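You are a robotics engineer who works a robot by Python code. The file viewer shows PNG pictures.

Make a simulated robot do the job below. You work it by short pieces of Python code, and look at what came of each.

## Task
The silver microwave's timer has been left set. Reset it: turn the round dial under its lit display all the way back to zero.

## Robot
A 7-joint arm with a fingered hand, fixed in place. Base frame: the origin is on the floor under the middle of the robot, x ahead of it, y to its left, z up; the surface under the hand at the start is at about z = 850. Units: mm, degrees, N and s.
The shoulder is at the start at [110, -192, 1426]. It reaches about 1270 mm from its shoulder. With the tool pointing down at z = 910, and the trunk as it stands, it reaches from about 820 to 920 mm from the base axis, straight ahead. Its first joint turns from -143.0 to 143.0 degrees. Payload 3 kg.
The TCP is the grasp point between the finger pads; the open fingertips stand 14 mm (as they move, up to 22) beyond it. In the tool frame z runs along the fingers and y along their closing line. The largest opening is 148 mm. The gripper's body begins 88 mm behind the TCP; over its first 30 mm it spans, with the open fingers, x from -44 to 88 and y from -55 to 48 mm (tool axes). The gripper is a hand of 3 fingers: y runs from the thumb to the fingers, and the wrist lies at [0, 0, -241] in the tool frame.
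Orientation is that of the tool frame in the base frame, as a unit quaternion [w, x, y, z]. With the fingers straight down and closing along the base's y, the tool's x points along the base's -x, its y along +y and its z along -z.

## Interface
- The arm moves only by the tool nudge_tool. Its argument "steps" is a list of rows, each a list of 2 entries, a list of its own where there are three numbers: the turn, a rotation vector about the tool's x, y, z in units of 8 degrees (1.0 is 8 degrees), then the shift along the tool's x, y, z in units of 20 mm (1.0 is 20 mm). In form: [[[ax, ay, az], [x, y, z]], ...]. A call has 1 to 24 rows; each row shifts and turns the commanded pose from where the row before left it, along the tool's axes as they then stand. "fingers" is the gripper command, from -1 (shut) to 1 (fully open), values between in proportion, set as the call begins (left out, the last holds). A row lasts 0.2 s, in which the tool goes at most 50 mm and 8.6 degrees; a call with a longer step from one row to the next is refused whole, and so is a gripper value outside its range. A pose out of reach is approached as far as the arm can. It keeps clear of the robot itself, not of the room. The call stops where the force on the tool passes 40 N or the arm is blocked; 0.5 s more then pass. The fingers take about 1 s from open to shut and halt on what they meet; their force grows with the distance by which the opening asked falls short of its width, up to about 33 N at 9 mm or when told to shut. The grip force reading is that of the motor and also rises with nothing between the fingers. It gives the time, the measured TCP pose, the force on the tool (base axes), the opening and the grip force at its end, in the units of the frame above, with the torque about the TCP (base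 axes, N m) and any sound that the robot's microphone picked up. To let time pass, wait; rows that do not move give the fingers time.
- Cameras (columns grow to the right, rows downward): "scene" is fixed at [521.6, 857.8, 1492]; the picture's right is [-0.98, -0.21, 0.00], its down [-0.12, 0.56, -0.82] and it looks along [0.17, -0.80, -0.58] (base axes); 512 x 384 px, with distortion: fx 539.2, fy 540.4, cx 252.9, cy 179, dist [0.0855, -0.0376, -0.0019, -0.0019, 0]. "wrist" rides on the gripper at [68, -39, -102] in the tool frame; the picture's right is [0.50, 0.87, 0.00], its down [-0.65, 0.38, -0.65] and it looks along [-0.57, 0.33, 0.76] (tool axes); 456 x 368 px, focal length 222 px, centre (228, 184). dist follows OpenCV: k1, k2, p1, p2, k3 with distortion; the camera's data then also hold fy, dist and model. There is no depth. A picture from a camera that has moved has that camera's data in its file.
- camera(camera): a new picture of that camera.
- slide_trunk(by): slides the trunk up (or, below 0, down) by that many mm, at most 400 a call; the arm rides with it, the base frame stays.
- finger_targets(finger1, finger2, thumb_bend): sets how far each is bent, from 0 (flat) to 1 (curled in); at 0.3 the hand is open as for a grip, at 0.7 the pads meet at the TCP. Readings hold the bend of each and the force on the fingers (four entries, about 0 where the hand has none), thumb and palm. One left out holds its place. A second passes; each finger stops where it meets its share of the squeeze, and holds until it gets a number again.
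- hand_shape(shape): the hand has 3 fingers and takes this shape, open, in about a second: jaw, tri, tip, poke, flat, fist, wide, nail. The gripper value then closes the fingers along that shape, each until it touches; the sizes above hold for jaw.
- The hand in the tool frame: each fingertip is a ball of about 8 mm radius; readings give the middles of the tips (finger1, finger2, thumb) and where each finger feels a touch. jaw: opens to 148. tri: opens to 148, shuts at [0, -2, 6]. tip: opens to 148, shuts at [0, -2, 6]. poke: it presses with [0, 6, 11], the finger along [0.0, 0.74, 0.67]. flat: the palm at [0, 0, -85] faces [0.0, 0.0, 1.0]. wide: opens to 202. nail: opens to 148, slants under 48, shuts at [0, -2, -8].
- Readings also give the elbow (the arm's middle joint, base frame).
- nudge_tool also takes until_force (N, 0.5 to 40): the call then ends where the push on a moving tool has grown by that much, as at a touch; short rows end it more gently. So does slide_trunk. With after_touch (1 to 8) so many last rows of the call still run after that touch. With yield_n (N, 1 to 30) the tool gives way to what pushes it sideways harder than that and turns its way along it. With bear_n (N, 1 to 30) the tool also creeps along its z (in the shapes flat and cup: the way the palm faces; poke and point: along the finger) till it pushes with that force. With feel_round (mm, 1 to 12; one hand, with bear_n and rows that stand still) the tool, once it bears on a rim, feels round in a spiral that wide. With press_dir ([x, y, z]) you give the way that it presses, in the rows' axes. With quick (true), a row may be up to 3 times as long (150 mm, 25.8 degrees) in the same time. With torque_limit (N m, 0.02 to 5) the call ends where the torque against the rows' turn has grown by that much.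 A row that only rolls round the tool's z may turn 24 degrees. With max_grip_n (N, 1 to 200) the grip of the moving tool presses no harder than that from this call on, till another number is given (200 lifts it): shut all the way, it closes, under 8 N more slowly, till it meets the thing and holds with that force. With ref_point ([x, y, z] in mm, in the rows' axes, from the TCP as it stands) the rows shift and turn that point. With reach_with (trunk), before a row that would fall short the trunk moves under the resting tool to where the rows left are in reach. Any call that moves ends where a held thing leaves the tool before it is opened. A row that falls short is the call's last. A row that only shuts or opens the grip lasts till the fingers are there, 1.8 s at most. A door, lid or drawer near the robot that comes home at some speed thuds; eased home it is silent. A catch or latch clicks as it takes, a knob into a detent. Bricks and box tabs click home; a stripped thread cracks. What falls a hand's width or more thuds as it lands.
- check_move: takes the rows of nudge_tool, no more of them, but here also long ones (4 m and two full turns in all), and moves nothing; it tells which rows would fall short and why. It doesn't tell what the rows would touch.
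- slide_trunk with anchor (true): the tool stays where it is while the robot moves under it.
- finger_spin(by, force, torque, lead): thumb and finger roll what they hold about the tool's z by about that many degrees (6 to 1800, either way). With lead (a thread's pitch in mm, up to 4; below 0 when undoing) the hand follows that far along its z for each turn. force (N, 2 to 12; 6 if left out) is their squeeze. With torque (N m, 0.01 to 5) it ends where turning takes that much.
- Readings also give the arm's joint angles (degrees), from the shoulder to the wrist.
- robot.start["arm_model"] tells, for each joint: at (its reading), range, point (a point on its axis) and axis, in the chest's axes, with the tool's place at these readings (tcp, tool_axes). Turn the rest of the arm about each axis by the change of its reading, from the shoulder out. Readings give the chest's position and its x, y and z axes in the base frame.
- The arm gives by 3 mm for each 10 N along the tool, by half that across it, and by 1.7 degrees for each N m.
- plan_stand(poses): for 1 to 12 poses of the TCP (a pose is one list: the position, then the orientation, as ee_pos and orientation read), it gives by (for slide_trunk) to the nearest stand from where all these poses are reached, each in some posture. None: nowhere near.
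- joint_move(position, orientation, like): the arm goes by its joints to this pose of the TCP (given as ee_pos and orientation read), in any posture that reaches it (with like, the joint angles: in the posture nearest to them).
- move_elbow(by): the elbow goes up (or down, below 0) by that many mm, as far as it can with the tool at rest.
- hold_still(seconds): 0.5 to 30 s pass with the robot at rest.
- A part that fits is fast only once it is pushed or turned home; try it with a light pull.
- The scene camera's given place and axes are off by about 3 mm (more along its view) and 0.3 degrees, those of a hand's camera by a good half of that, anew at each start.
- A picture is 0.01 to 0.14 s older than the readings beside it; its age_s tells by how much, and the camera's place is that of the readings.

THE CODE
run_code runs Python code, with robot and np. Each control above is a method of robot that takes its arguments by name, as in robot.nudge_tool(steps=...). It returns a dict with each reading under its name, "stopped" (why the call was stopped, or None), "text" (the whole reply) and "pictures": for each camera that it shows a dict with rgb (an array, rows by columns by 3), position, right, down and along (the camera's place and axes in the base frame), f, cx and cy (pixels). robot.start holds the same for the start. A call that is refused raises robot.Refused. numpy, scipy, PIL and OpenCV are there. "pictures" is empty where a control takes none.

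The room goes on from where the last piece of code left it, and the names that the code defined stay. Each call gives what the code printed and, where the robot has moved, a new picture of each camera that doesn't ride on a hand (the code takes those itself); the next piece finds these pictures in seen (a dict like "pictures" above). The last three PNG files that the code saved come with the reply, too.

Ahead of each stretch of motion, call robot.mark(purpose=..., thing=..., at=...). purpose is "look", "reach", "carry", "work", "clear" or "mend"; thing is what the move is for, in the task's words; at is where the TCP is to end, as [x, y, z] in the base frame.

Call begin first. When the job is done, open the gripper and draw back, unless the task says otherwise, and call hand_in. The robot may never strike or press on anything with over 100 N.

Request:
begin()

```text
The code runs in /workdir/runs/start0.
t: 0.0
ee_pos: [613.9, 437.4, 1188.4]
orientation: [0.0, 0.0, 1.0, 0.0]
contact_force: [-0.4, -0.1, 0.1]
moment: [0.0, -0.03, -0.02]
opening: 147.7
grasp_force: 0.1
shape: jaw
bend: [0.3, 0.3, 0.3]
finger forces: [0.0, 0.0, 0.1, 0.0, 0.0, 0.0]
fingertips: [[70.0, 40.5, 5.4], [-70.9, 40.3, 6.6], [-0.4, -82.0, 5.3]]
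joint angles: [-30.6, 37.4, -13.1, 2.1, 10.8, -39.3, -29.9]
elbow: [486.3, 213.7, 1436.1]
trunk travel left (down, up): [-543.0, 347.0]
chest position: [2.7, 0.3, 1339.6]
chest axes: [[1.0, 0.0004, -0.0017], [-0.0004, 1.0, -0.0004], [0.0017, 0.0004, 1.0]]
at 0 s; pictures: scene
```

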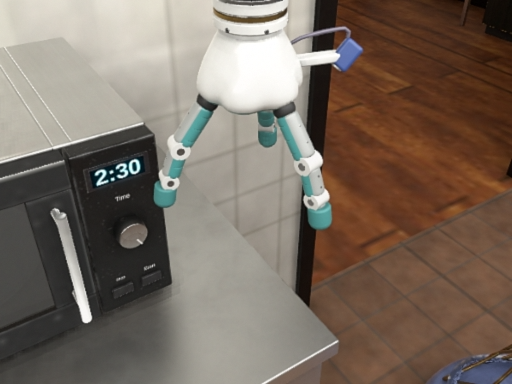

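```python
from PIL import Image
import json
s=robot.start
for k,v in s.items():
    if k not in('pictures','text'): print(k, v)
def save(p,name,scale=2):
    im=Image.fromarray(p['rgb']); im=im.resize((im.width*scale,im.height*scale),Image.LANCZOS); im.save(name)
    print({k:v for k,v in p.items() if k!='rgb'})
w0=robot.camera(camera='wrist')['pictures']['wrist']
s0=robot.camera(camera='scene')['pictures']['scene']
save(w0,'w0.png'); save(s0,'s0.png')
Image.fromarray(s0['rgb']).crop((60,130,200,330)).resize((700,1000),Image.BICUBIC).save('s0c.png')
```

```text
stopped None
t 0.0
ee_pos [613.9, 437.4, 1188.4]
orientation [0.0, 0.0, 1.0, 0.0]
contact_force [-0.4, -0.1, 0.1]
moment [0.0, -0.03, -0.02]
opening 147.7
grasp_force 0.1
shape jaw
bend [0.3, 0.3, 0.3]
finger forces [0.0, 0.0, 0.1, 0.0, 0.0, 0.0]
fingertips [[70.0, 40.5, 5.4], [-70.9, 40.3, 6.6], [-0.4, -82.0, 5.3]]
joint angles [-30.6, 37.4, -13.1, 2.1, 10.8, -39.3, -29.9]
elbow [486.3, 213.7, 1436.1]
trunk travel left (down, up) [-543.0, 347.0]
chest position [2.7, 0.3, 1339.6]
chest axes [[1.0, 0.0004, -0.0017], [-0.0004, 1.0, -0.0004], [0.0017, 0.0004, 1.0]]
arm_model {'at': [-30.57, 37.38, -13.08, 2.06, 10.82, -39.28, -29.87], 'range': [[-141.0, 141.0], [-24.0, 37.0], [-36.0, 36.0], [-17.0, 37.0], [-164.0, 164.0], [-39.0, 39.0], [-172.0, 172.0]], 'point': [[107.6, -192.6, 85.2], [215.5, -129.0, -83.7], [331.5, -39.5, -24.3], [481.7, 211.9, 99.4], [516.7, 272.9, 136.6], [610.4, 436.2, 91.2], [610.6, 436.3, 31.2]], 'axis': [[0.0017, 0.0004, -1.0], [1.5259, -2.5829, 0.0015], [0.6524, 0.3843, -1.8511], [3.2316, -2.2602, 0.6696], [0.4391, 0.7666, 0.4685], [2.602, -1.4932, 0.0047], [0.0023, 0.0009, -1.0]], 'slides': [False, False, False, False, False, False, False], 'tcp': [611.0, 436.4, -149.4], 'tool_axes': [[-1.0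, -0.0004, -0.0023], [-0.0004, 1.0, 0.0009], [0.0023, 0.0009, -1.0]]}
{'position': array([ 546.2,  398.3, 1292.1]), 'right': array([-0.5009,  0.8655,  0.0014]), 'down': array([0.6566, 0.3789, 0.6521]), 'along': array([ 0.5639,  0.3275, -0.7582]), 'f': 222.1, 'cx': 228.0, 'cy': 184.0, 'age_s': 0.047}
{'position': array([ 521.6,  857.8, 1492. ]), 'right': array([-0.9768, -0.214 ,  0.    ]), 'down': array([-0.1237,  0.5648, -0.8159]), 'along': array([ 0.1746, -0.797 , -0.5782]), 'f': 539.2, 'cx': 252.9, 'cy': 179.0, 'fy': 540.4, 'dist': array([ 0.0855, -0.0376, -0.0019, -0.0019,  0.    ]), 'model': 'radial', 'age_s': 0.078}
at 0 s; pictures: w0.png, s0.png, s0c.png
```

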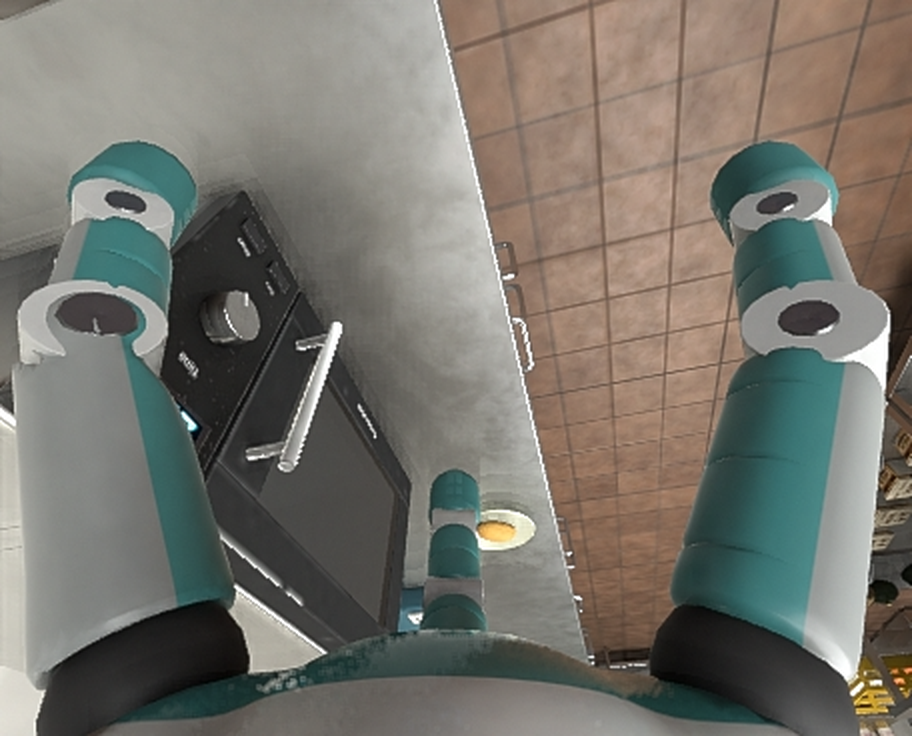

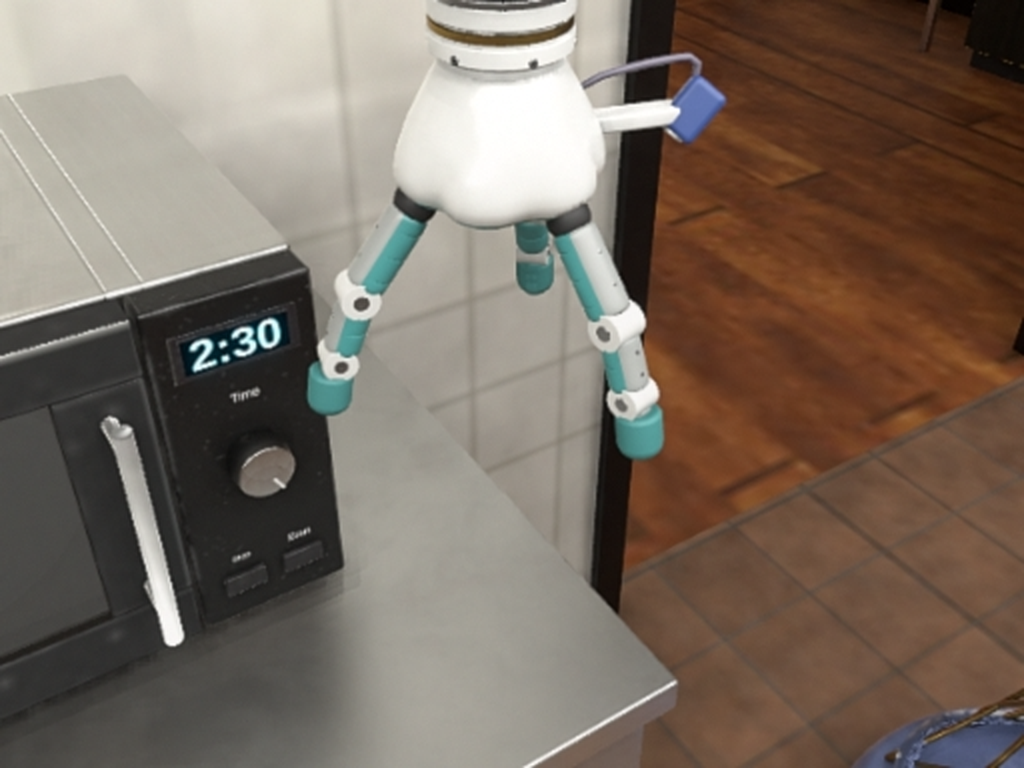

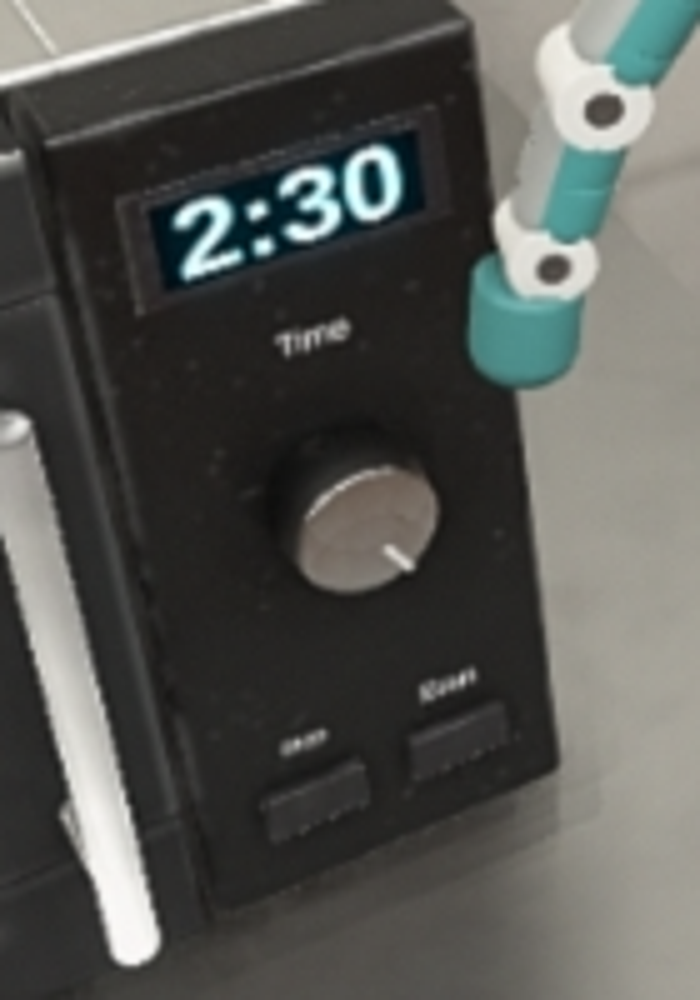

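```python
from PIL import ImageDraw
def crop(p,box,sc,name,gamma=1.0,grid=10):
    a=(255*(p['rgb']/255.)**gamma).astype(np.uint8)
    im=Image.fromarray(a).crop(box); im=im.resize((im.width*sc,im.height*sc),Image.BICUBIC)
    d=ImageDraw.Draw(im)
    for x in range((box[0]//grid+1)*grid,box[2],grid):
        X=(x-box[0]+0.5)*sc; d.line([(X,0),(X,8)],fill='yellow'); d.text((X+2,8),str(x),fill='yellow')
    for y in range((box[1]//grid+1)*grid,box[3],grid):
        Y=(y-box[1]+0.5)*sc; d.line([(0,Y),(8,Y)],fill='yellow'); d.text((10,Y-4),str(y),fill='yellow')
    im.save(name)
crop(w0,(75,85,195,245),7,'a.png',0.65)
crop(s0,(40,190,190,330),7,'b.png',0.65)
crop(s0,(0,100,190,384),4,'c.png',0.65)
```

```text
at 0 s; pictures: a.png, b.png, c.png
```

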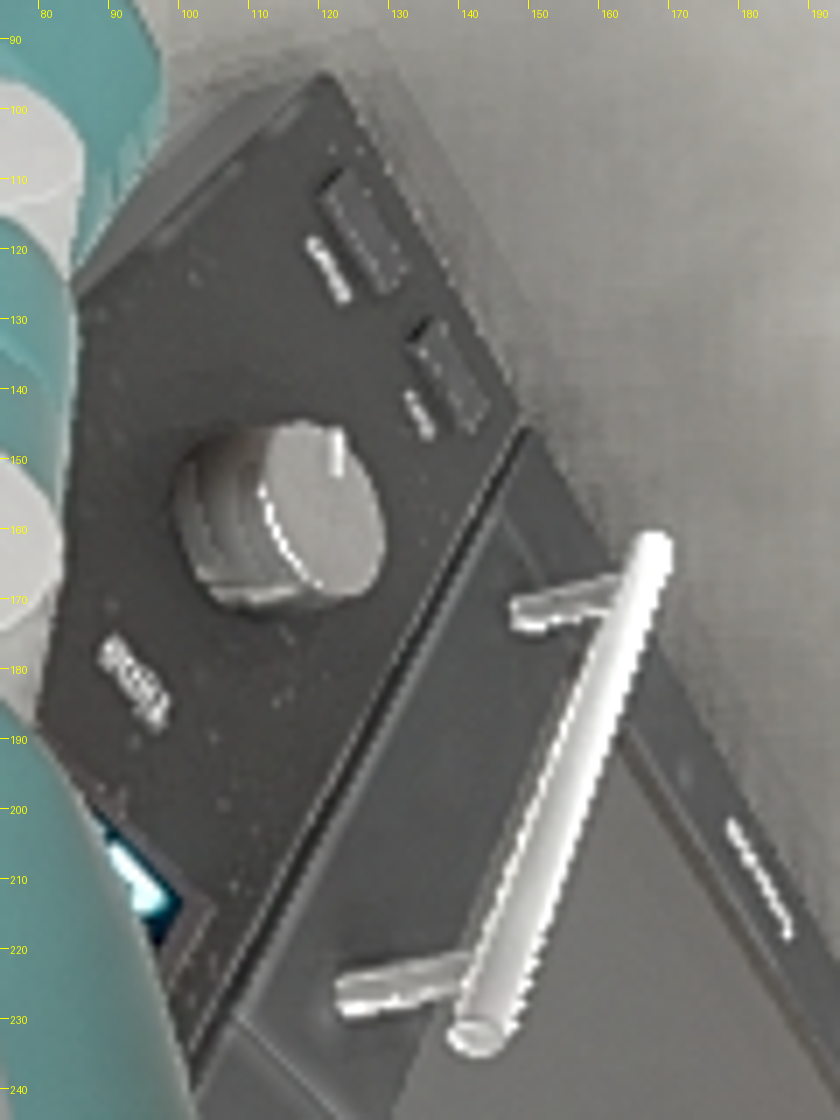

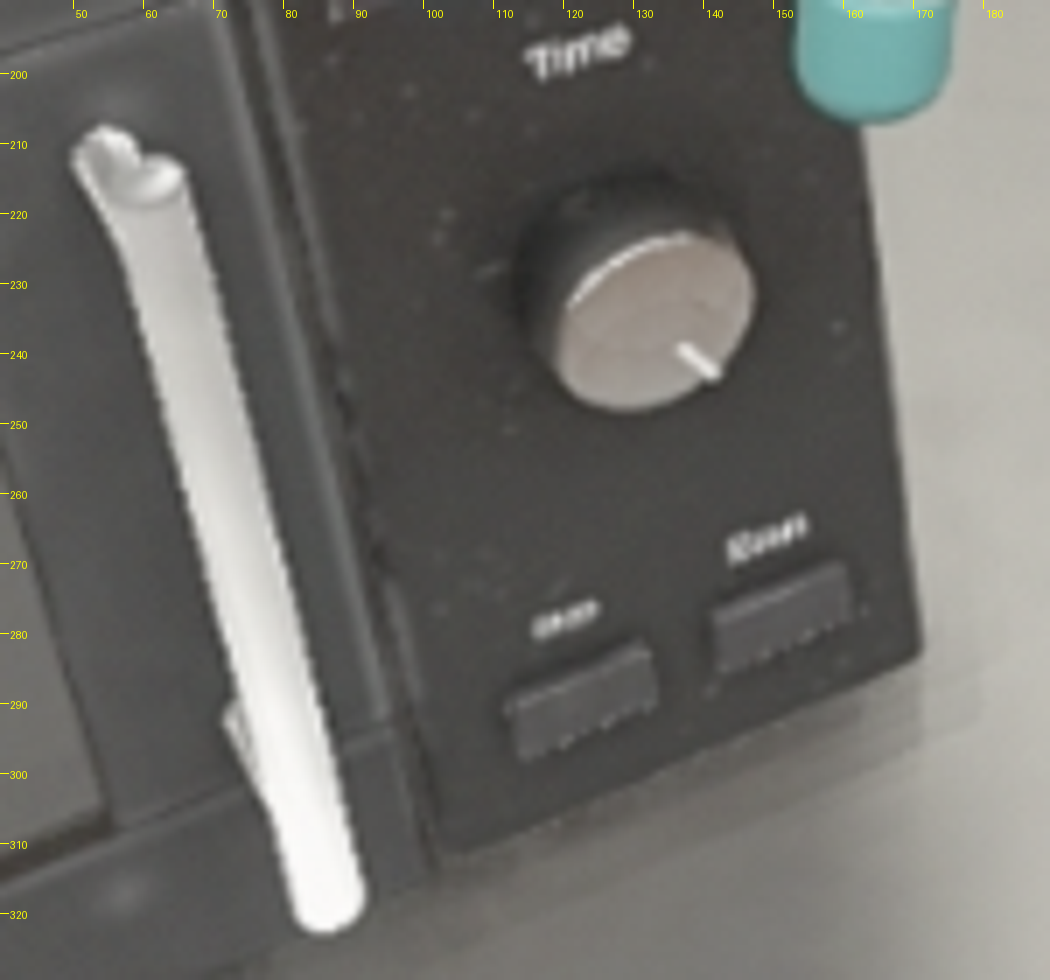

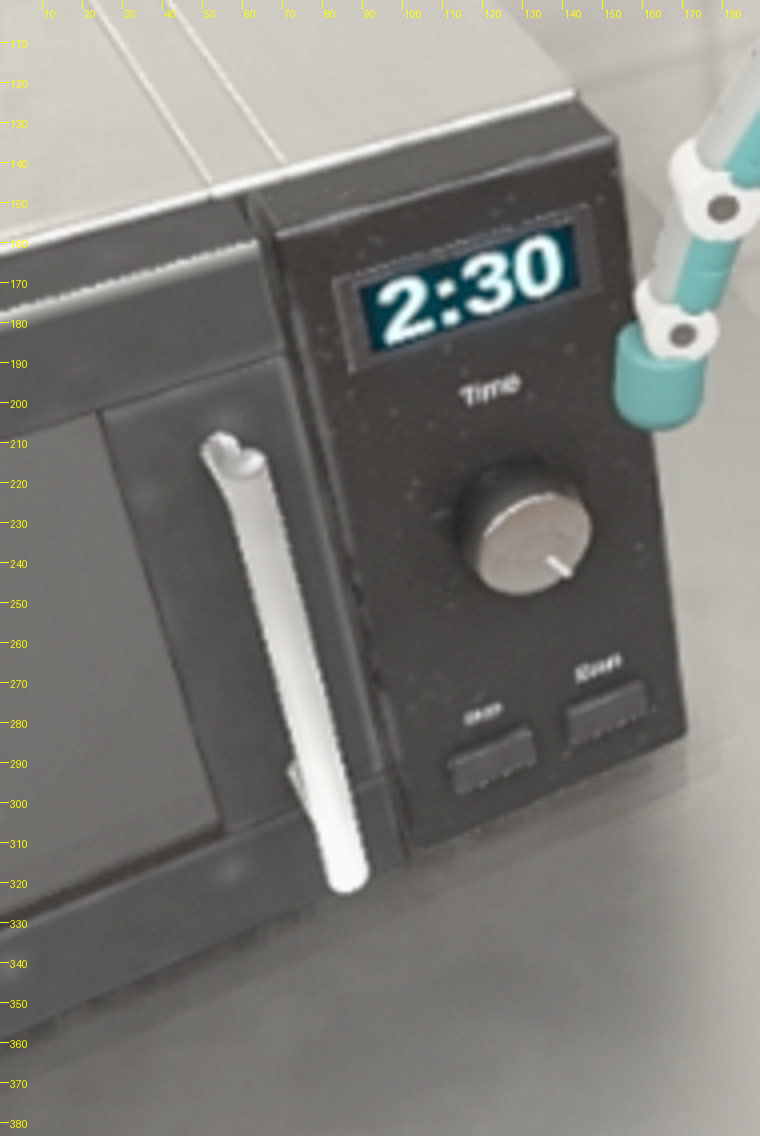

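```python
import cv2
from scipy.spatial.transform import Rotation as Rot
np.set_printoptions(precision=2,suppress=True)
def KD(p):
    K=np.array([[p['f'],0,p['cx']],[0,p.get('fy',p['f']),p['cy']],[0,0,1.]]); D=np.array(p.get('dist',np.zeros(5)),float); return K,D
def ray(p,u,v):
    K,D=KD(p); x,y=cv2.undistortPoints(np.array([[[u,v]]],float),K,D)[0,0]
    d=x*np.array(p['right'])+y*np.array(p['down'])+np.array(p['along']); return np.array(p['position'],float),d/np.linalg.norm(d)
def proj(p,X):
    K,D=KD(p); X=np.atleast_2d(X)-np.array(p['position']); C=X@np.array([p['right'],p['down'],p['along']]).T
    return cv2.projectPoints(C.astype(float),np.zeros(3),np.zeros(3),K,D)[0][:,0]
def tri(*obs):
    A=np.zeros((3,3));b=np.zeros(3);rs=[ray(*o) for o in obs]
    for o,d in rs: M=np.eye(3)-np.outer(d,d);A+=M;b+=M@o
    X=np.linalg.solve(A,b); return X,[round(float(np.linalg.norm(np.cross(X-o,d))),1) for o,d in rs]
def onplane(p,u,v,P,n):
    o,d=ray(p,u,v); return o+d*((np.array(P)-o)@n)/(d@n)
A=lambda x,y:(w0,75+x/7-.5,85+y/7-.5)
B=lambda x,y:(s0,40+x/7-.5,190+y/7-.5)
pts={'dial':(A(322,510),B(655,321)),'markout':(A(337,429),B(718,378)),'markin':(A(338,475),B(680,346)),
'time':(A(135,682),B(578,55)),'start':(A(329,270),B(767,538)),'stop':(A(420,415),B(565,619)),
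'cornerBR':(A(326,72),B(922,655)),'panelBL':(A(526,420),B(440,860)),'htop':(A(477,1036),B(148,180)),'hbot':(A(652,545),B(329,912))}
P={}
for k,(a,b) in pts.items():
    P[k],e=tri(a,b); print(k,P[k],e)
# horizontal edge direction
for (a,b) in [((0,162),(142,122.5)),((0,177.5),(63,160.5)),((68,158),(152,134))]:
    p1=onplane(s0,*a,[0,0,1100],np.array([0,0,1.]));p2=onplane(s0,*b,[0,0,1100],np.array([0,0,1.]));d=p1-p2;print(p1,p2,np.degrees(np.arctan2(d[1],d[0])))
for (a,b) in [((121,94.5),(205,241))]:
    p1=onplane(w0,*a,[0,0,860],np.array([0,0,1.]));p2=onplane(w0,*b,[0,0,860],np.array([0,0,1.]));d=p2-p1;print(p1,p2,np.degrees(np.arctan2(d[1],d[0])))
for (a,b) in [((219,0),(295,330))]:
    p1=onplane(w0,*a,[0,0,850],np.array([0,0,1.]));p2=onplane(w0,*b,[0,0,850],np.array([0,0,1.]));d=p2-p1;print('counter',p1,p2,np.degrees(np.arctan2(d[1],d[0])))
for a in [(338,342),(262,383),(295,292),(200,192)]:
    print(onplane(s0,*a,[0,0,850],np.array([0,0,1.])))
```

```text
dial [ 797.82  350.82 1004.52] [1.3, 1.3]
markout [788.99 345.93 987.11] [1.4, 1.4]
markin [793.15 350.48 997.97] [2.0, 2.0]
time [ 812.59  336.55 1056.32] [0.9, 0.9]
start [796.02 321.7  919.08] [1.4, 1.4]
stop [827.42 352.92 919.15] [1.9, 1.9]
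cornerBR [775.41 296.39 862.76] [1.4, 1.4]
panelBL [852.79 375.78 865.63] [2.0, 2.0]
htop [ 845.16  423.58 1089.  ] [1.5, 1.5]
hbot [846.12 423.93 907.23] [1.7, 1.7]
[ 966.42  350.73 1100.  ] [ 829.15  212.81 1100.  ] 45.136447403583446
[ 946.36  381.78 1100.  ] [ 890.77  330.04 1100.  ] 42.943432688674974
[ 887.41  323.17 1100.  ] [ 803.14  240.64 1100.  ] 44.40168009389552
[774.85 295.88 860.  ] [1119.63  643.32  860.  ] 45.2202785469519
counter [559.9  390.99 850.  ] [1680.52 1523.55  850.  ] 45.303574746415876
[509.36 341.66 850.  ]
[602.8  429.53 850.  ]
[583.95 260.82 850.  ]
[808.68  39.   850.  ]
at 0 s; pictures: none, as the robot has not moved
```

```python
ang=np.radians(45.2)
e=np.array([np.cos(ang),np.sin(ang),0]); n=np.array([-np.sin(ang),np.cos(ang),0]); Z=np.array([0,0,1.])
C=P['dial'].copy()
for o in [B(755,290),B(555,350),B(620,409),B(690,231),A(385,540),A(262,470),A(345,598),A(300,421)]:
    q=onplane(*o,C,n)-C; print(round(-q@e,1),round(q[2],1),round(np.linalg.norm(q),1))
print({k:(round((v-C)@n,1),round(-(v-C)@e,1),round(v[2]-C[2],1)) for k,v in P.items()})
def R_of(r):
    w,x,y,z=r['orientation']; return Rot.from_quat([x,y,z,w])
def quat(R):
    x,y,z,w=R.as_quat(); return [w,x,y,z]
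R0=R_of(s); p0=np.array(s['ee_pos'])
Rmin=Rot.from_rotvec(np.cross([0,0,-1.],-n)*np.pi/2)*R0
print(Rmin.as_matrix())
def rows_from(poses,p,R):
    rows=[]
    for q,Q in poses:
        rows.append([list(map(float,(R.inv()*Q).as_rotvec(degrees=True)/8)),list(map(float,R.inv().apply(q-p)/20))]); p,R=q,Q
    return rows
am=s['arm_model']
def fk(q,dz=0):
    R=Rot.identity();t=np.zeros(3);pts=[]
    for i in range(7):
        a=np.array(am['axis'][i]);pt=np.array(am['point'][i]);pts.append(R.apply(pt)+t)
        Ri=Rot.from_rotvec(a*np.radians(q[i]-am['at'][i])); t=R.apply(pt-Ri.apply(pt))+t; R=R*Ri
    off=np.array(s['chest position'])+[0,0,dz]
    return R.apply(am['tcp'])+t+off,R*Rot.from_matrix(np.array(am['tool_axes']).T),np.array(pts)+off
for roll in [0,30,60,90]:
    Rg=Rmin*Rot.from_rotvec([0,0,np.radians(roll)])
    poses=[(C+60*n,Rg),(C+8*n,Rg)]+[(C+8*n,Rg*Rot.from_rotvec([0,0,-np.radians(a)])) for a in (60,120,150,170)]
    r=robot.check_move(steps=rows_from(poses,p0,R0)); print(roll,r['text'])
```

```text
19.8 -0.2 19.8
-20.5 3.8 20.8
-10.3 -16.4 19.3
8.8 19.8 21.7
-18.0 -15.1 23.5
16.5 6.8 17.9
-16.6 9.4 19.1
16.1 -13.9 21.2
{'dial': (np.float64(0.0), np.float64(0.0), np.float64(0.0)), 'markout': (np.float64(2.8), np.float64(9.7), np.float64(-17.4)), 'markin': (np.float64(3.1), np.float64(3.5), np.float64(-6.5)), 'time': (np.float64(-20.5), np.float64(-0.3), np.float64(51.8)), 'start': (np.float64(-19.2), np.float64(21.9), np.float64(-85.4)), 'stop': (np.float64(-19.5), np.float64(-22.3), np.float64(-85.4)), 'cornerBR': (np.float64(-22.5), np.float64(54.4), np.float64(-141.8)), 'panelBL': (np.float64(-21.4), np.float64(-56.4), np.float64(-138.9)), 'htop': (np.float64(17.7), np.float64(-85.0), np.float64(84.5)), 'hbot': (np.float64(17.2), np.float64(-85.9), np.float64(-97.3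))}
[[-0.5   0.5   0.71]
 [-0.5   0.5  -0.7 ]
 [-0.71 -0.7  -0.  ]]
0 would fall short: row 1, 2, 3, 4, 5, 6 (row 1: joint 6 at its end (1 is at the shoulder); short by 164.0 mm and 63.0 degrees; no clear posture reaches the last pose from here; it does with the tool turned by [12.0, 12.0, 25.0] degrees about the base axes; with reach_with the robot looks for a place from which the rows are in reach)
fingertips at the last pose, as now bent (base frame): [[801.0, 357.0, 1087.0], [744.0, 299.0, 970.0], [844.0, 400.0, 959.0]]
30 would fall short: row 1, 2, 3, 4, 5, 6 (row 1: the arm can't take that pose from this posture; short by 93.0 mm and 37.0 degrees; no clear posture reaches the last pose from here; it does with the tool turned by [2.0, 2.0, 30.0] degrees about the base axes; with reach_with the robot looks for a place from which the rows are in reach)
fingertips at the last pose, as now bent (base frame): [[772.0, 327.0, 1080.0], [763.0, 319.0, 938.0], [854.0, 410.0, 998.0]]
60 would fall short: row 1, 2, 3, 4, 5, 6 (row 1: the arm can't take that pose from this posture; short by 64.0 mm and 28.0 degrees; no clear posture reaches the last pose from here; it does with the tool turned by [-9.0, -9.0, 27.0] degrees about the base axes; with reach_with the robot looks for a place from which the rows are in reach)
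fingertips at the last pose, as now bent (base frame): [[749.0, 304.0, 1052.0], [792.0, 347.0, 924.0], [849.0, 404.0, 1040.0]]
90 would fall short: row 1, 2, 3, 4, 5, 6 (row 1: the arm can't take that pose from this posture; short by 50.0 mm and 25.0 degrees; no clear posture reaches the last pose from here; it does with the tool turned by [12.0, 12.0, 25.0] degrees about the base axes; with reach_with the robot looks for a place from which the rows are in reach)
fingertips at the last pose, as now bent (base frame): [[739.0, 294.0, 1012.0], [821.0, 377.0, 931.0], [829.0, 385.0, 1073.0]]
at 0 s; pictures: scene
```

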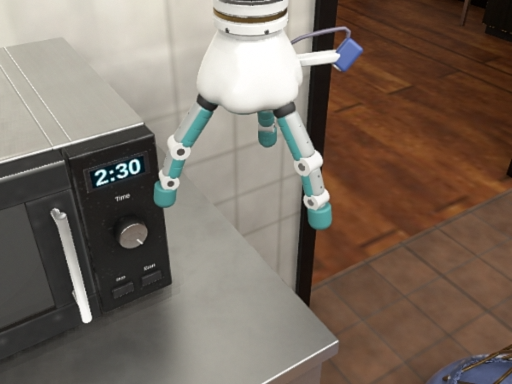

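```python
for roll in [0,60,120,180,-90]:
    Rg=Rmin*Rot.from_rotvec([0,0,np.radians(roll)])
    poses=[(C+60*n,Rg),(C+8*n,Rg)]+[(C+8*n,Rg*Rot.from_rotvec([0,0,-np.radians(a)])) for a in (60,120,160)]
    r=robot.plan_stand(poses=[[*map(float,p),*map(float,quat(R))] for p,R in poses]); print(roll,r['text'])
from scipy.optimize import least_squares
lo,hi=np.array(am['range']).T
def ik(p,R,dz,q0,w=0.0):
    def f(q):
        a,b,_=fk(q,dz); return np.r_[a-p,(b*R.inv()).as_rotvec()*300,w*(q-q0)]
    r=least_squares(f,np.clip(q0,lo+1e-3,hi-1e-3),bounds=(lo,hi),max_nfev=80); return r.x,np.linalg.norm(r.fun[:6])
print(fk(am['at'])[2])
rng=np.random.default_rng(0)
for dz in [0,-150,-300,-450,-540,150,300]:
    res=[]
    for k in range(8):
        q0=np.array(am['at']) if k==0 else rng.uniform(lo,hi)
        q,err=ik(C+8*n,Rmin,dz,q0); res.append((err,q))
    res.sort(key=lambda x:x[0]); print(dz)
    for err,q in res[:4]: print('  ',round(err,1),q,fk(q,dz)[2][3])
```

```text
0 by: None
60 by: None
120 by: None
180 by: None
-90 by: None
[[ 110.3 -192.3 1424.8]
 [ 218.2 -128.7 1255.9]
 [ 334.2  -39.2 1315.3]
 [ 484.4  212.2 1439. ]
 [ 519.4  273.2 1476.2]
 [ 613.1  436.5 1430.8]
 [ 613.3  436.6 1370.8]]
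0
   64.1 [-51.08  23.17  -8.41   0.69 -88.77 -34.91 -26.56] [ 378.92  314.66 1111.1 ]
   64.1 [-51.08  23.17  -8.41   0.69 -88.77 -34.91 -26.56] [ 378.92  314.66 1111.11]
   64.1 [-51.08  23.17  -8.41   0.69 -88.77 -34.91 -26.56] [ 378.92  314.66 1111.1 ]
   64.1 [-51.08  23.17  -8.41   0.69 -88.77 -34.91 -26.56] [ 378.92  314.66 1111.1 ]
-150
   37.7 [-51.07  26.75  -8.47   0.56 -89.79 -36.09 -37.15] [ 390.29  329.99 1045.27]
   37.7 [-51.07  26.75  -8.47   0.56 -89.79 -36.09 -37.15] [ 390.29  329.99 1045.27]
   37.7 [-51.07  26.75  -8.47   0.56 -89.79 -36.09 -37.15] [ 390.29  329.99 1045.27]
   37.8 [-51.09  26.74   4.86   0.38  91.14  27.2  143.27] [ 509.56  245.38 1043.72]
-300
   33.6 [-51.06  30.51  -8.48   0.43 -90.86 -36.28 -48.32] [392.12 332.35 986.02]
   33.6 [-51.06  30.51  -8.48   0.43 -90.86 -36.28 -48.32] [392.12 332.35 986.02]
   33.6 [-51.06  30.51  -8.48   0.43 -90.86 -36.28 -48.32] [392.12 332.35 986.01]
   130.9 [ -43.4    36.21   -0.52  -14.41   82.79   26.98 -172.  ] [ 507.4   215.98 1124.45]
-450
   52.4 [-51.06  34.19  -8.43   0.29 -91.91 -35.44 -59.2 ] [383.62 321.07 923.45]
   52.4 [-51.06  34.19  -8.43   0.29 -91.91 -35.44 -59.2 ] [383.62 321.07 923.45]
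   52.4 [-51.06  34.19  -8.43   0.3  -91.91 -35.44 -59.2 ] [383.62 321.08 923.45]
   52.5 [-51.05  34.21   4.88   0.66  88.97  26.54 119.99] [502.65 236.11 926.07]
-540
   73.9 [-51.03  36.24  -8.37   0.22 -92.5  -34.48 -65.26] [374.86 308.88 880.72]
   73.9 [-51.03  36.24  -8.37   0.22 -92.5  -34.48 -65.26] [374.86 308.88 880.72]
   73.9 [-51.03  36.24  -8.37   0.22 -92.5  -34.48 -65.26] [374.86 308.88 880.72]
   73.9 [-51.03  36.24  -8.37   0.22 -92.5  -34.48 -65.26] [374.86 308.88 880.72]
150
   110.3 [-50.94  19.98  -8.29   0.81 -87.89 -32.84 -17.2 ] [ 362.32  290.08 1190.17]
   110.3 [-50.94  19.98  -8.29   0.81 -87.89 -32.84 -17.2 ] [ 362.31  290.08 1190.16]
   110.3 [-50.94  19.98  -8.29   0.81 -87.89 -32.84 -17.2 ] [ 362.31  290.08 1190.16]
   110.4 [-50.97  19.95   5.03   0.16  92.93  23.92 164.26] [ 479.9   203.56 1185.5 ]
300
   172.9 [-50.5   17.26  -8.15   0.9  -87.27 -30.1   -9.29] [ 345.3   260.6  1284.11]
   172.9 [-50.5   17.26  -8.15   0.91 -87.27 -30.1   -9.3 ] [ 345.3  260.6 1284.1]
   173.0 [-50.41  17.18   5.09   0.24  93.41  21.2  171.96] [ 461.14  171.46 1277.84]
   173.0 [-50.44  17.17   5.11   0.24  93.43  21.19 171.94] [ 461.06  171.47 1277.82]
at 0 s; pictures: scene
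```

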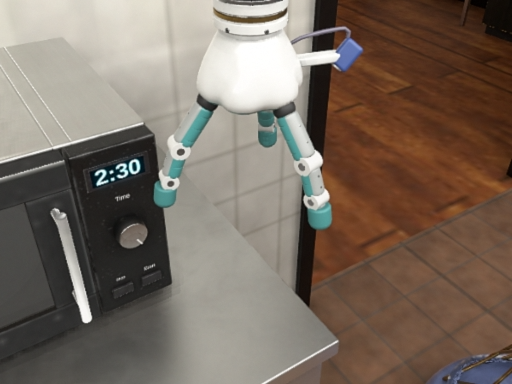

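```python
import time
def pose(p,R): return [*map(float,p),*map(float,quat(R))]
def lean(yaw,pitch,roll=0):
    # yaw about base z, pitch>0 = fingers point downward
    return Rot.from_rotvec(Z*np.radians(yaw))*Rot.from_rotvec(e*np.radians(pitch))*Rmin*Rot.from_rotvec([0,0,np.radians(roll)])
print(lean(0,20).apply([0,0,1]))
t=time.time()
for yaw in [0,5,10,15,20,25,30]:
    out=[]
    for pitch in [-30,-15,0,15,30]:
        r=robot.plan_stand(poses=[pose(C+8*n,lean(yaw,pitch))]); out.append(r.get('by'))
    print(yaw,out,round(time.time()-t))
print(r)
```

```text
[ 0.67 -0.66 -0.34]
0 [None, None, None, None, None] 1
5 [None, None, None, None, None] 2
10 [-500.0, -400.0, -300.0, -300.0, -200.0] 3
15 [-500.0, -400.0, -400.0, -300.0, -200.0] 3
20 [-400.0, -300.0, -300.0, -200.0, -200.0] 4
25 [-300.0, -300.0, -200.0, -100.0, -100.0] 5
30 [-300.0, -200.0, -100.0, -100.0, 0.0] 6
{'stopped': None, 'text': 'by: 0.0', 'by': 0.0, 'pictures': {}}
at 0 s; pictures: scene
```

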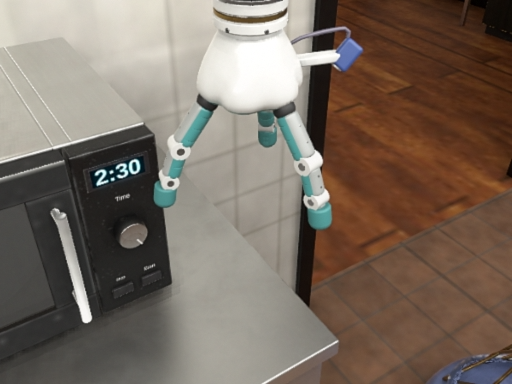

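```python
for d in [-3,10,30,60]:
    out={}
    for yaw in [0,2,4,6,8,10,12,14,16,20]:
        r=robot.plan_stand(poses=[pose(C+d*n,lean(yaw,0))]); out[yaw]=r.get('by')
    print(d,out)
for yaw in [6,8,10,12]:
    out={}
    for roll in [-180,-120,-60,0,60,120]:
        r=robot.plan_stand(poses=[pose(C-2*n,lean(yaw,0,roll))]); out[roll]=r.get('by')
    print(yaw,out)
```

```text
-3 {0: None, 2: None, 4: None, 6: None, 8: None, 10: -300.0, 12: -300.0, 14: -400.0, 16: -300.0, 20: -200.0}
10 {0: None, 2: None, 4: None, 6: None, 8: None, 10: -300.0, 12: -300.0, 14: -400.0, 16: -300.0, 20: -300.0}
30 {0: None, 2: None, 4: None, 6: None, 8: None, 10: -300.0, 12: -300.0, 14: -400.0, 16: -300.0, 20: -300.0}
60 {0: None, 2: None, 4: None, 6: None, 8: None, 10: None, 12: -300.0, 14: -300.0, 16: -400.0, 20: -300.0}
6 {-180: None, -120: None, -60: None, 0: None, 60: None, 120: None}
8 {-180: None, -120: None, -60: None, 0: None, 60: -300.0, 120: None}
10 {-180: -300.0, -120: -300.0, -60: -300.0, 0: -300.0, 60: -300.0, 120: -300.0}
12 {-180: -300.0, -120: -300.0, -60: -300.0, 0: -300.0, 60: -300.0, 120: -300.0}
at 0 s; pictures: scene
```

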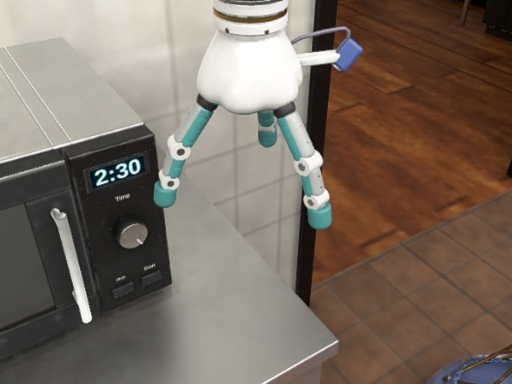

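```python
from scipy.spatial.transform import Slerp
def interp(p,R,q,Q,N,ease=False):
    rv=(R.inv()*Q).as_rotvec(); out=[]
    for i in range(1,N+1):
        t=i/N
        out.append((p+(q-p)*t,R*Rot.from_rotvec(rv*t)))
    return out
for dz in [200,250,300,350]:
  for yaw in [9,11,13]:
    roll=80
    Rg=lean(yaw,0,roll); zt=Rg.apply([0,0,1]); G=C+dz*Z+4*n
    poses=interp(p0,R0,G-60*zt,lean(yaw+3,0,roll),12)+[(G,Rg)]+[(G,Rg*Rot.from_rotvec([0,0,-np.radians(a)])) for a in (60,120,165)]
    r=robot.check_move(steps=rows_from(poses,p0,R0)); print(dz,yaw,r['text'].split('\n')[0][:260])
print(r.keys())
```

```text
200 9 every row is in reach
200 11 every row is in reach
200 13 every row is in reach
250 9 every row is in reach
250 11 every row is in reach
250 13 every row is in reach
300 9 every row is in reach
300 11 every row is in reach
300 13 every row is in reach
350 9 every row is in reach
350 11 every row is in reach
350 13 every row is in reach
dict_keys(['stopped', 'text', 'every row is in reach', 'fingertips at the last pose, as now bent (base frame)', 'pictures'])
at 0 s; pictures: scene
```

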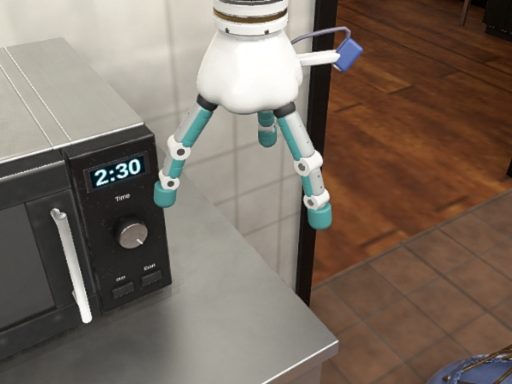

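```python
def test(dz,yaw,roll,pre=3,back=60,turn=(60,120,165)):
    Rg=lean(yaw,0,roll); zt=Rg.apply([0,0,1]); G=C+dz*Z+4*n
    poses=interp(p0,R0,G-back*zt,lean(yaw+pre,0,roll),12)+[(G,Rg)]+[(G,Rg*Rot.from_rotvec([0,0,-np.radians(a)])) for a in turn]
    r=robot.check_move(steps=rows_from(poses,p0,R0)); return r['text'].split('\n')[0][:200]
for dz in [150,200,250,300,350]:
  for yaw in [0,3,5,7,9]:
    print(dz,yaw,test(dz,yaw,80,pre=14-yaw))
for roll in [0,20,40,60]:
    print('roll',roll,test(250,10,roll))
```

```text
150 0 would fall short: row 13, 14, 15, 16 (row 13: the arm can't take that pose from this posture; short by 57.0 mm and 13.0 degrees; no clear posture reaches the last pose from here; it does with the tool
150 3 would fall short: row 13, 14, 15, 16 (row 13: the arm can't take that pose from this posture; short by 50.0 mm and 10.0 degrees; no clear posture reaches the last pose from here; it does with the tool
150 5 would fall short: row 13, 14, 15, 16 (row 13: the arm can't take that pose from this posture; short by 45.0 mm and 6.0 degrees; no clear posture reaches the last pose from here; it does with the tool 
150 7 would fall short: row 13, 14, 15, 16 (row 13: the arm can't take that pose from this posture; short by 35.0 mm and 5.0 degrees; no clear posture reaches the last pose from here; it does with the tool 
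150 9 would fall short: row 13, 14, 15, 16 (row 13: the arm can't take that pose from this posture; short by 10.0 mm and 1.0 degrees; the last pose is in reach with the trunk moved by -50.0 mm; with reach_w
200 0 would fall short: row 13, 14, 15, 16 (row 13: the arm can't take that pose from this posture; short by 49.0 mm and 11.0 degrees; no clear posture reaches the last pose from here; it does with the tool
200 3 would fall short: row 13, 14, 15, 16 (row 13: the arm can't take that pose from this posture; short by 40.0 mm and 8.0 degrees; no clear posture reaches the last pose from here; it does with the tool 
200 5 would fall short: row 13, 14, 15, 16 (row 13: the arm can't take that pose from this posture; short by 34.0 mm and 5.0 degrees; no clear posture reaches the last pose from here; it does with the tool 
200 7 would fall short: row 13, 14, 15, 16 (row 13: the arm can't take that pose from this posture; short by 19.0 mm and 2.0 degrees; no clear posture reaches the last pose from here; it does with the tool 
200 9 every row is in reach
250 0 would fall short: row 13, 14, 15, 16 (row 13: the arm can't take that pose from this posture; short by 47.0 mm and 11.0 degrees; no clear posture reaches the last pose from here; it does with the tool
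250 3 would fall short: row 13, 14, 15, 16 (row 13: the arm can't take that pose from this posture; short by 38.0 mm and 7.0 degrees; no clear posture reaches the last pose from here; it does with the tool 
250 5 would fall short: row 13, 14, 15, 16 (row 13: the arm can't take that pose from this posture; short by 28.0 mm and 4.0 degrees; no clear posture reaches the last pose from here; it does with the tool 
250 7 would fall short: row 13, 14, 15, 16 (row 13: the arm can't take that pose from this posture; short by 14.0 mm and 2.0 degrees; no clear posture reaches the last pose from here; it does with the tool 
250 9 every row is in reach
300 0 would fall short: row 13, 14, 15, 16 (row 13: the arm can't take that pose from this posture; short by 47.0 mm and 11.0 degrees; no clear posture reaches the last pose from here; it does with the tool
300 3 would fall short: row 13, 14, 15, 16 (row 13: the arm can't take that pose from this posture; short by 38.0 mm and 7.0 degrees; no clear posture reaches the last pose from here; it does with the tool 
300 5 would fall short: row 13, 14, 15, 16 (row 13: the arm can't take that pose from this posture; short by 28.0 mm and 4.0 degrees; no clear posture reaches the last pose from here; it does with the tool 
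300 7 would fall short: row 13, 14, 15, 16 (row 13: the arm can't take that pose from this posture; short by 13.0 mm and 2.0 degrees; no clear posture reaches the last pose from here; it does with the tool 
300 9 every row is in reach
350 0 would fall short: row 13, 14, 15, 16 (row 13: the arm can't take that pose from this posture; short by 49.0 mm and 11.0 degrees; no clear posture reaches the last pose from here; it does with the tool
350 3 would fall short: row 13, 14, 15, 16 (row 13: the arm can't take that pose from this posture; short by 40.0 mm and 8.0 degrees; no clear posture reaches the last pose from here; it does with the tool 
350 5 would fall short: row 13, 14, 15, 16 (row 13: the arm can't take that pose from this posture; short by 30.0 mm and 5.0 degrees; no clear posture reaches the last pose from here; it does with the tool 
350 7 would fall short: row 13, 14, 15, 16 (row 13: the arm can't take that pose from this posture; short by 19.0 mm and 2.0 degrees; no clear posture reaches the last pose from here; it does with the tool 
350 9 every row is in reach
roll 0 would fall short: row 1, 2, 3, 4, 16 (row 1: joint 2, 6 at its end (1 is at the shoulder); short by 7.0 mm and 4.0 degrees; another posture of the arm reaches the last pose; with reach_with the robot 
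roll 20 would fall short: row 16 (row 16: joint 7 at its end (1 is at the shoulder); short by 1.0 mm and 4.0 degrees; another posture of the arm reaches the last pose; with reach_with the robot looks for a pl
roll 40 every row is in reach
roll 60 every row is in reach
at 0 s; pictures: scene
```

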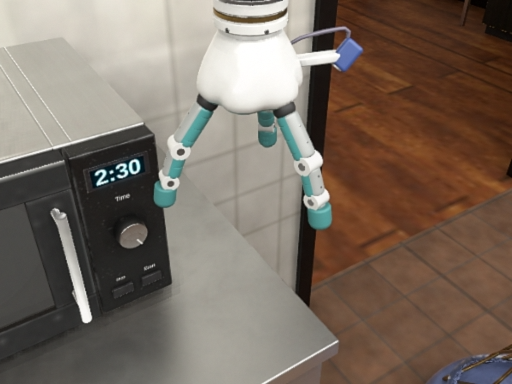

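```python
def brief(r):
    print({k:r.get(k) for k in ['stopped','t','ee_pos','orientation','contact_force','moment','opening','grasp_force','bend','finger forces','fingertips','joint angles','elbow','chest position']})
def smooth(p,R,q,Q,N):
    rv=(R.inv()*Q).as_rotvec(); w=np.minimum(np.minimum(np.arange(N)+1,np.arange(N)[::-1]+1),3.0); t=np.cumsum(w)/w.sum()
    return [(p+(q-p)*u,R*Rot.from_rotvec(rv*u)) for u in t]
Rg=lean(10,0,60); zt=Rg.apply([0,0,1]); pre=C-55*zt; Rpre=lean(11,0,60)
robot.mark(purpose='reach',thing='microwave timer dial',at=[float(v) for v in pre])
r=robot.slide_trunk(by=-220); brief(r)
p,R=np.array(r['ee_pos']),R_of(r)
rows=rows_from(smooth(p,R,pre,Rpre,18),p,R)
c=robot.check_move(steps=rows); print(c['text'], max(np.linalg.norm(a)*8 for a,b in rows))
if 'every row is in reach' in c['text'] and not r['stopped']:
    r=robot.nudge_tool(steps=rows,fingers=-0.05); print(r['text'])
    w1=robot.camera(camera='wrist')['pictures']['wrist']; save(w1,'w1.png')
    s1=robot.camera(camera='scene')['pictures']['scene']; save(s1,'s1.png')
```

```text
{'stopped': None, 't': 3.3, 'ee_pos': [615.1, 437.9, 970.6], 'orientation': [0.0, 0.0, 1.0, 0.0], 'contact_force': [0.4, 0.2, -0.5], 'moment': [0.02, -0.04, -0.01], 'opening': 147.7, 'grasp_force': 0.1, 'bend': [0.3, 0.3, 0.3], 'finger forces': [0.0, 0.0, 0.1, 0.1, 0.1, 0.0], 'fingertips': [[70.0, 40.5, 5.4], [-70.9, 40.3, 6.6], [-0.4, -82.0, 5.3]], 'joint angles': [-30.7, 37.4, -13.0, 1.9, 10.8, -39.2, -30.0], 'elbow': [484.6, 212.1, 1220.8], 'chest position': [2.5, 0.4, 1123.8]}
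every row is in reach
fingertips at the last pose, as now bent (base frame): [[789.0, 426.0, 945.0], [768.0, 395.0, 1083.0], [712.0, 312.0, 982.0]] 6.2439004406273035
t: 8.1
ee_pos: [750.7, 380.2, 1003.0]
orientation: [0.696, 0.294, 0.645, -0.115]
contact_force: [0.2, -0.5, -0.6]
moment: [-0.01, -0.03, -0.02]
opening: 70.1
grasp_force: 0.1
shape: jaw
bend: [0.51, 0.51, 0.51]
finger forces: [0.1, 0.1, 0.1, 0.1, 0.0, 0.0]
fingertips: [[37.4, 21.0, 5.3], [-38.0, 20.8, 6.7], [0.4, -43.1, 5.6]]
joint angles: [-46.2, 32.9, -14.2, -3.5, -83.5, -35.9, 22.1]
elbow: [368.2, 321.0, 1038.6]
joints allow a turn about the tool's z of: [160.0, -200.0]
trunk travel left (down, up): [-323.0, 567.0]
chest position: [1.5, 0.4, 1100.3]
chest axes: [[1.0, 0.0001, -0.0014], [-0.0001, 1.0, -0.0007], [0.0014, 0.0007, 1.0]]
{'position': array([652.7, 421. , 927.9]), 'right': array([ 0.54,  0.8 , -0.26]), 'down': array([-0.43,  0.52,  0.74]), 'along': array([ 0.72, -0.28,  0.63]), 'f': 222.1, 'cx': 228.0, 'cy': 184.0, 'age_s': 0.038}
{'position': array([ 521.6,  857.8, 1492. ]), 'right': array([-0.98, -0.21,  0.  ]), 'down': array([-0.12,  0.56, -0.82]), 'along': array([ 0.17, -0.8 , -0.58]), 'f': 539.2, 'cx': 252.9, 'cy': 179.0, 'fy': 540.4, 'dist': array([ 0.09, -0.04, -0.  , -0.  ,  0.  ]), 'model': 'radial', 'age_s': 0.102}
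at 8 s; pictures: scene, w1.png, s1.png
```

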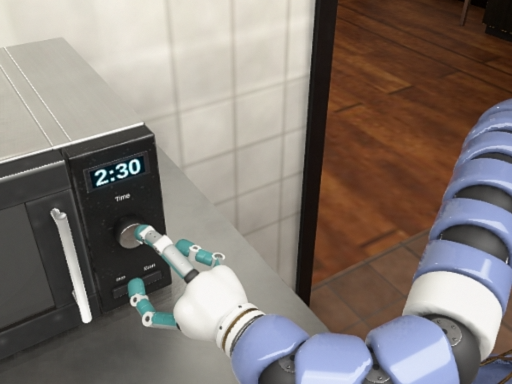

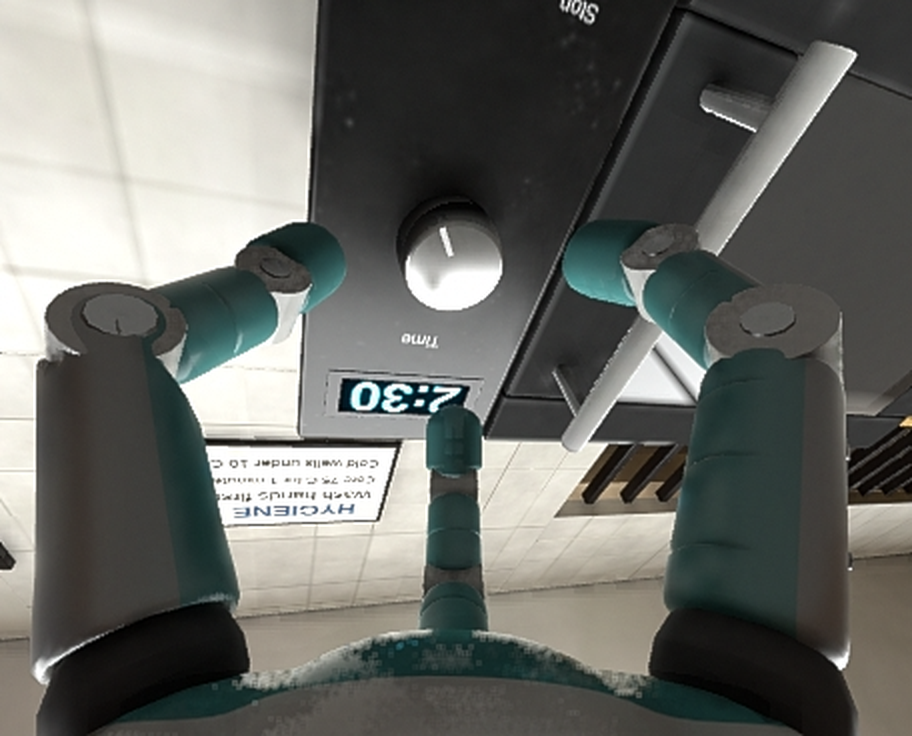

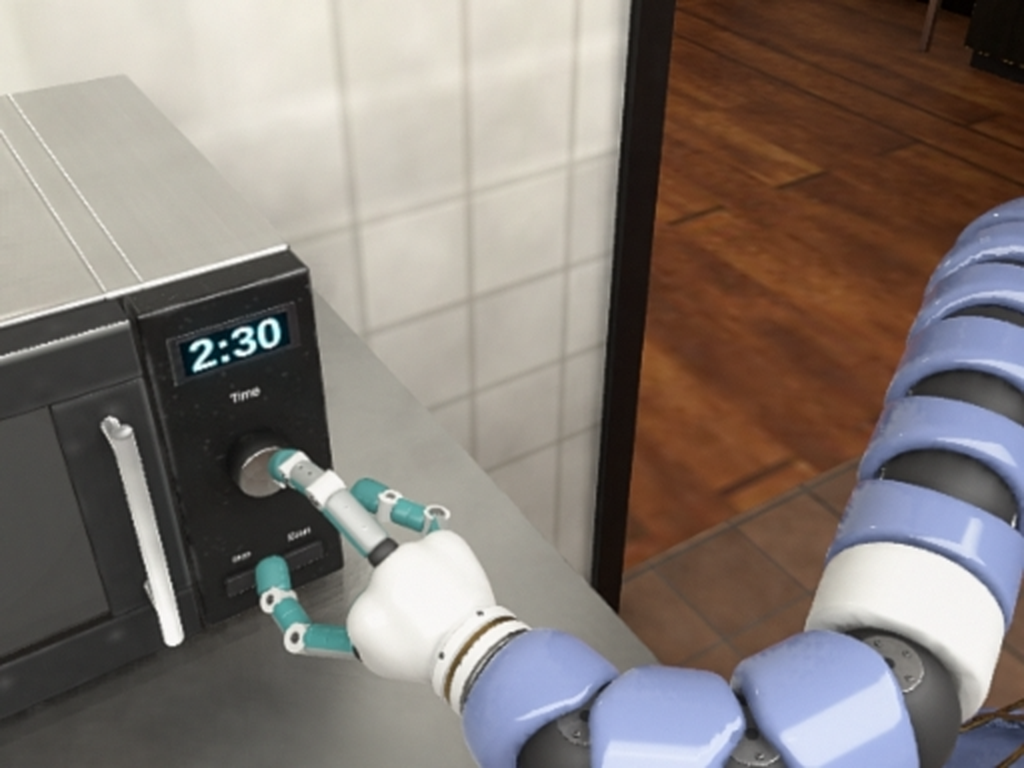

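```python
crop(w1,(180,85,280,185),10,'a.png',1.0)
def circ(c,rad,N=60):
    t=np.linspace(0,2*np.pi,N); return c+rad*(np.outer(np.cos(t),e)+np.outer(np.sin(t),Z))
def overlay(p,box,sc,name,sets,gamma=0.7):
    crop(p,box,sc,name,gamma); im=Image.open(name); d=ImageDraw.Draw(im)
    for X,col in sets:
        for u,v in proj(p,X):
            x,y=(u-box[0]+.5)*sc,(v-box[1]+.5)*sc; d.ellipse([x-2,y-2,x+2,y+2],fill=col)
    im.save(name)
tips=np.array(r['ee_pos'])+R_of(r).apply(r['fingertips'])
overlay(w1,(140,85,330,245),6,'b.png',[(circ(C,20),'red'),(circ(C-20*n,20),'lime'),(tips,'yellow'),(np.array([P['time']]),'red')])
overlay(s1,(100,200,230,330),8,'c.png',[(circ(C,20),'red'),(circ(C-20*n,20),'lime'),(tips,'yellow')])
```

```text
at 8 s; pictures: a.png, b.png, c.png
```

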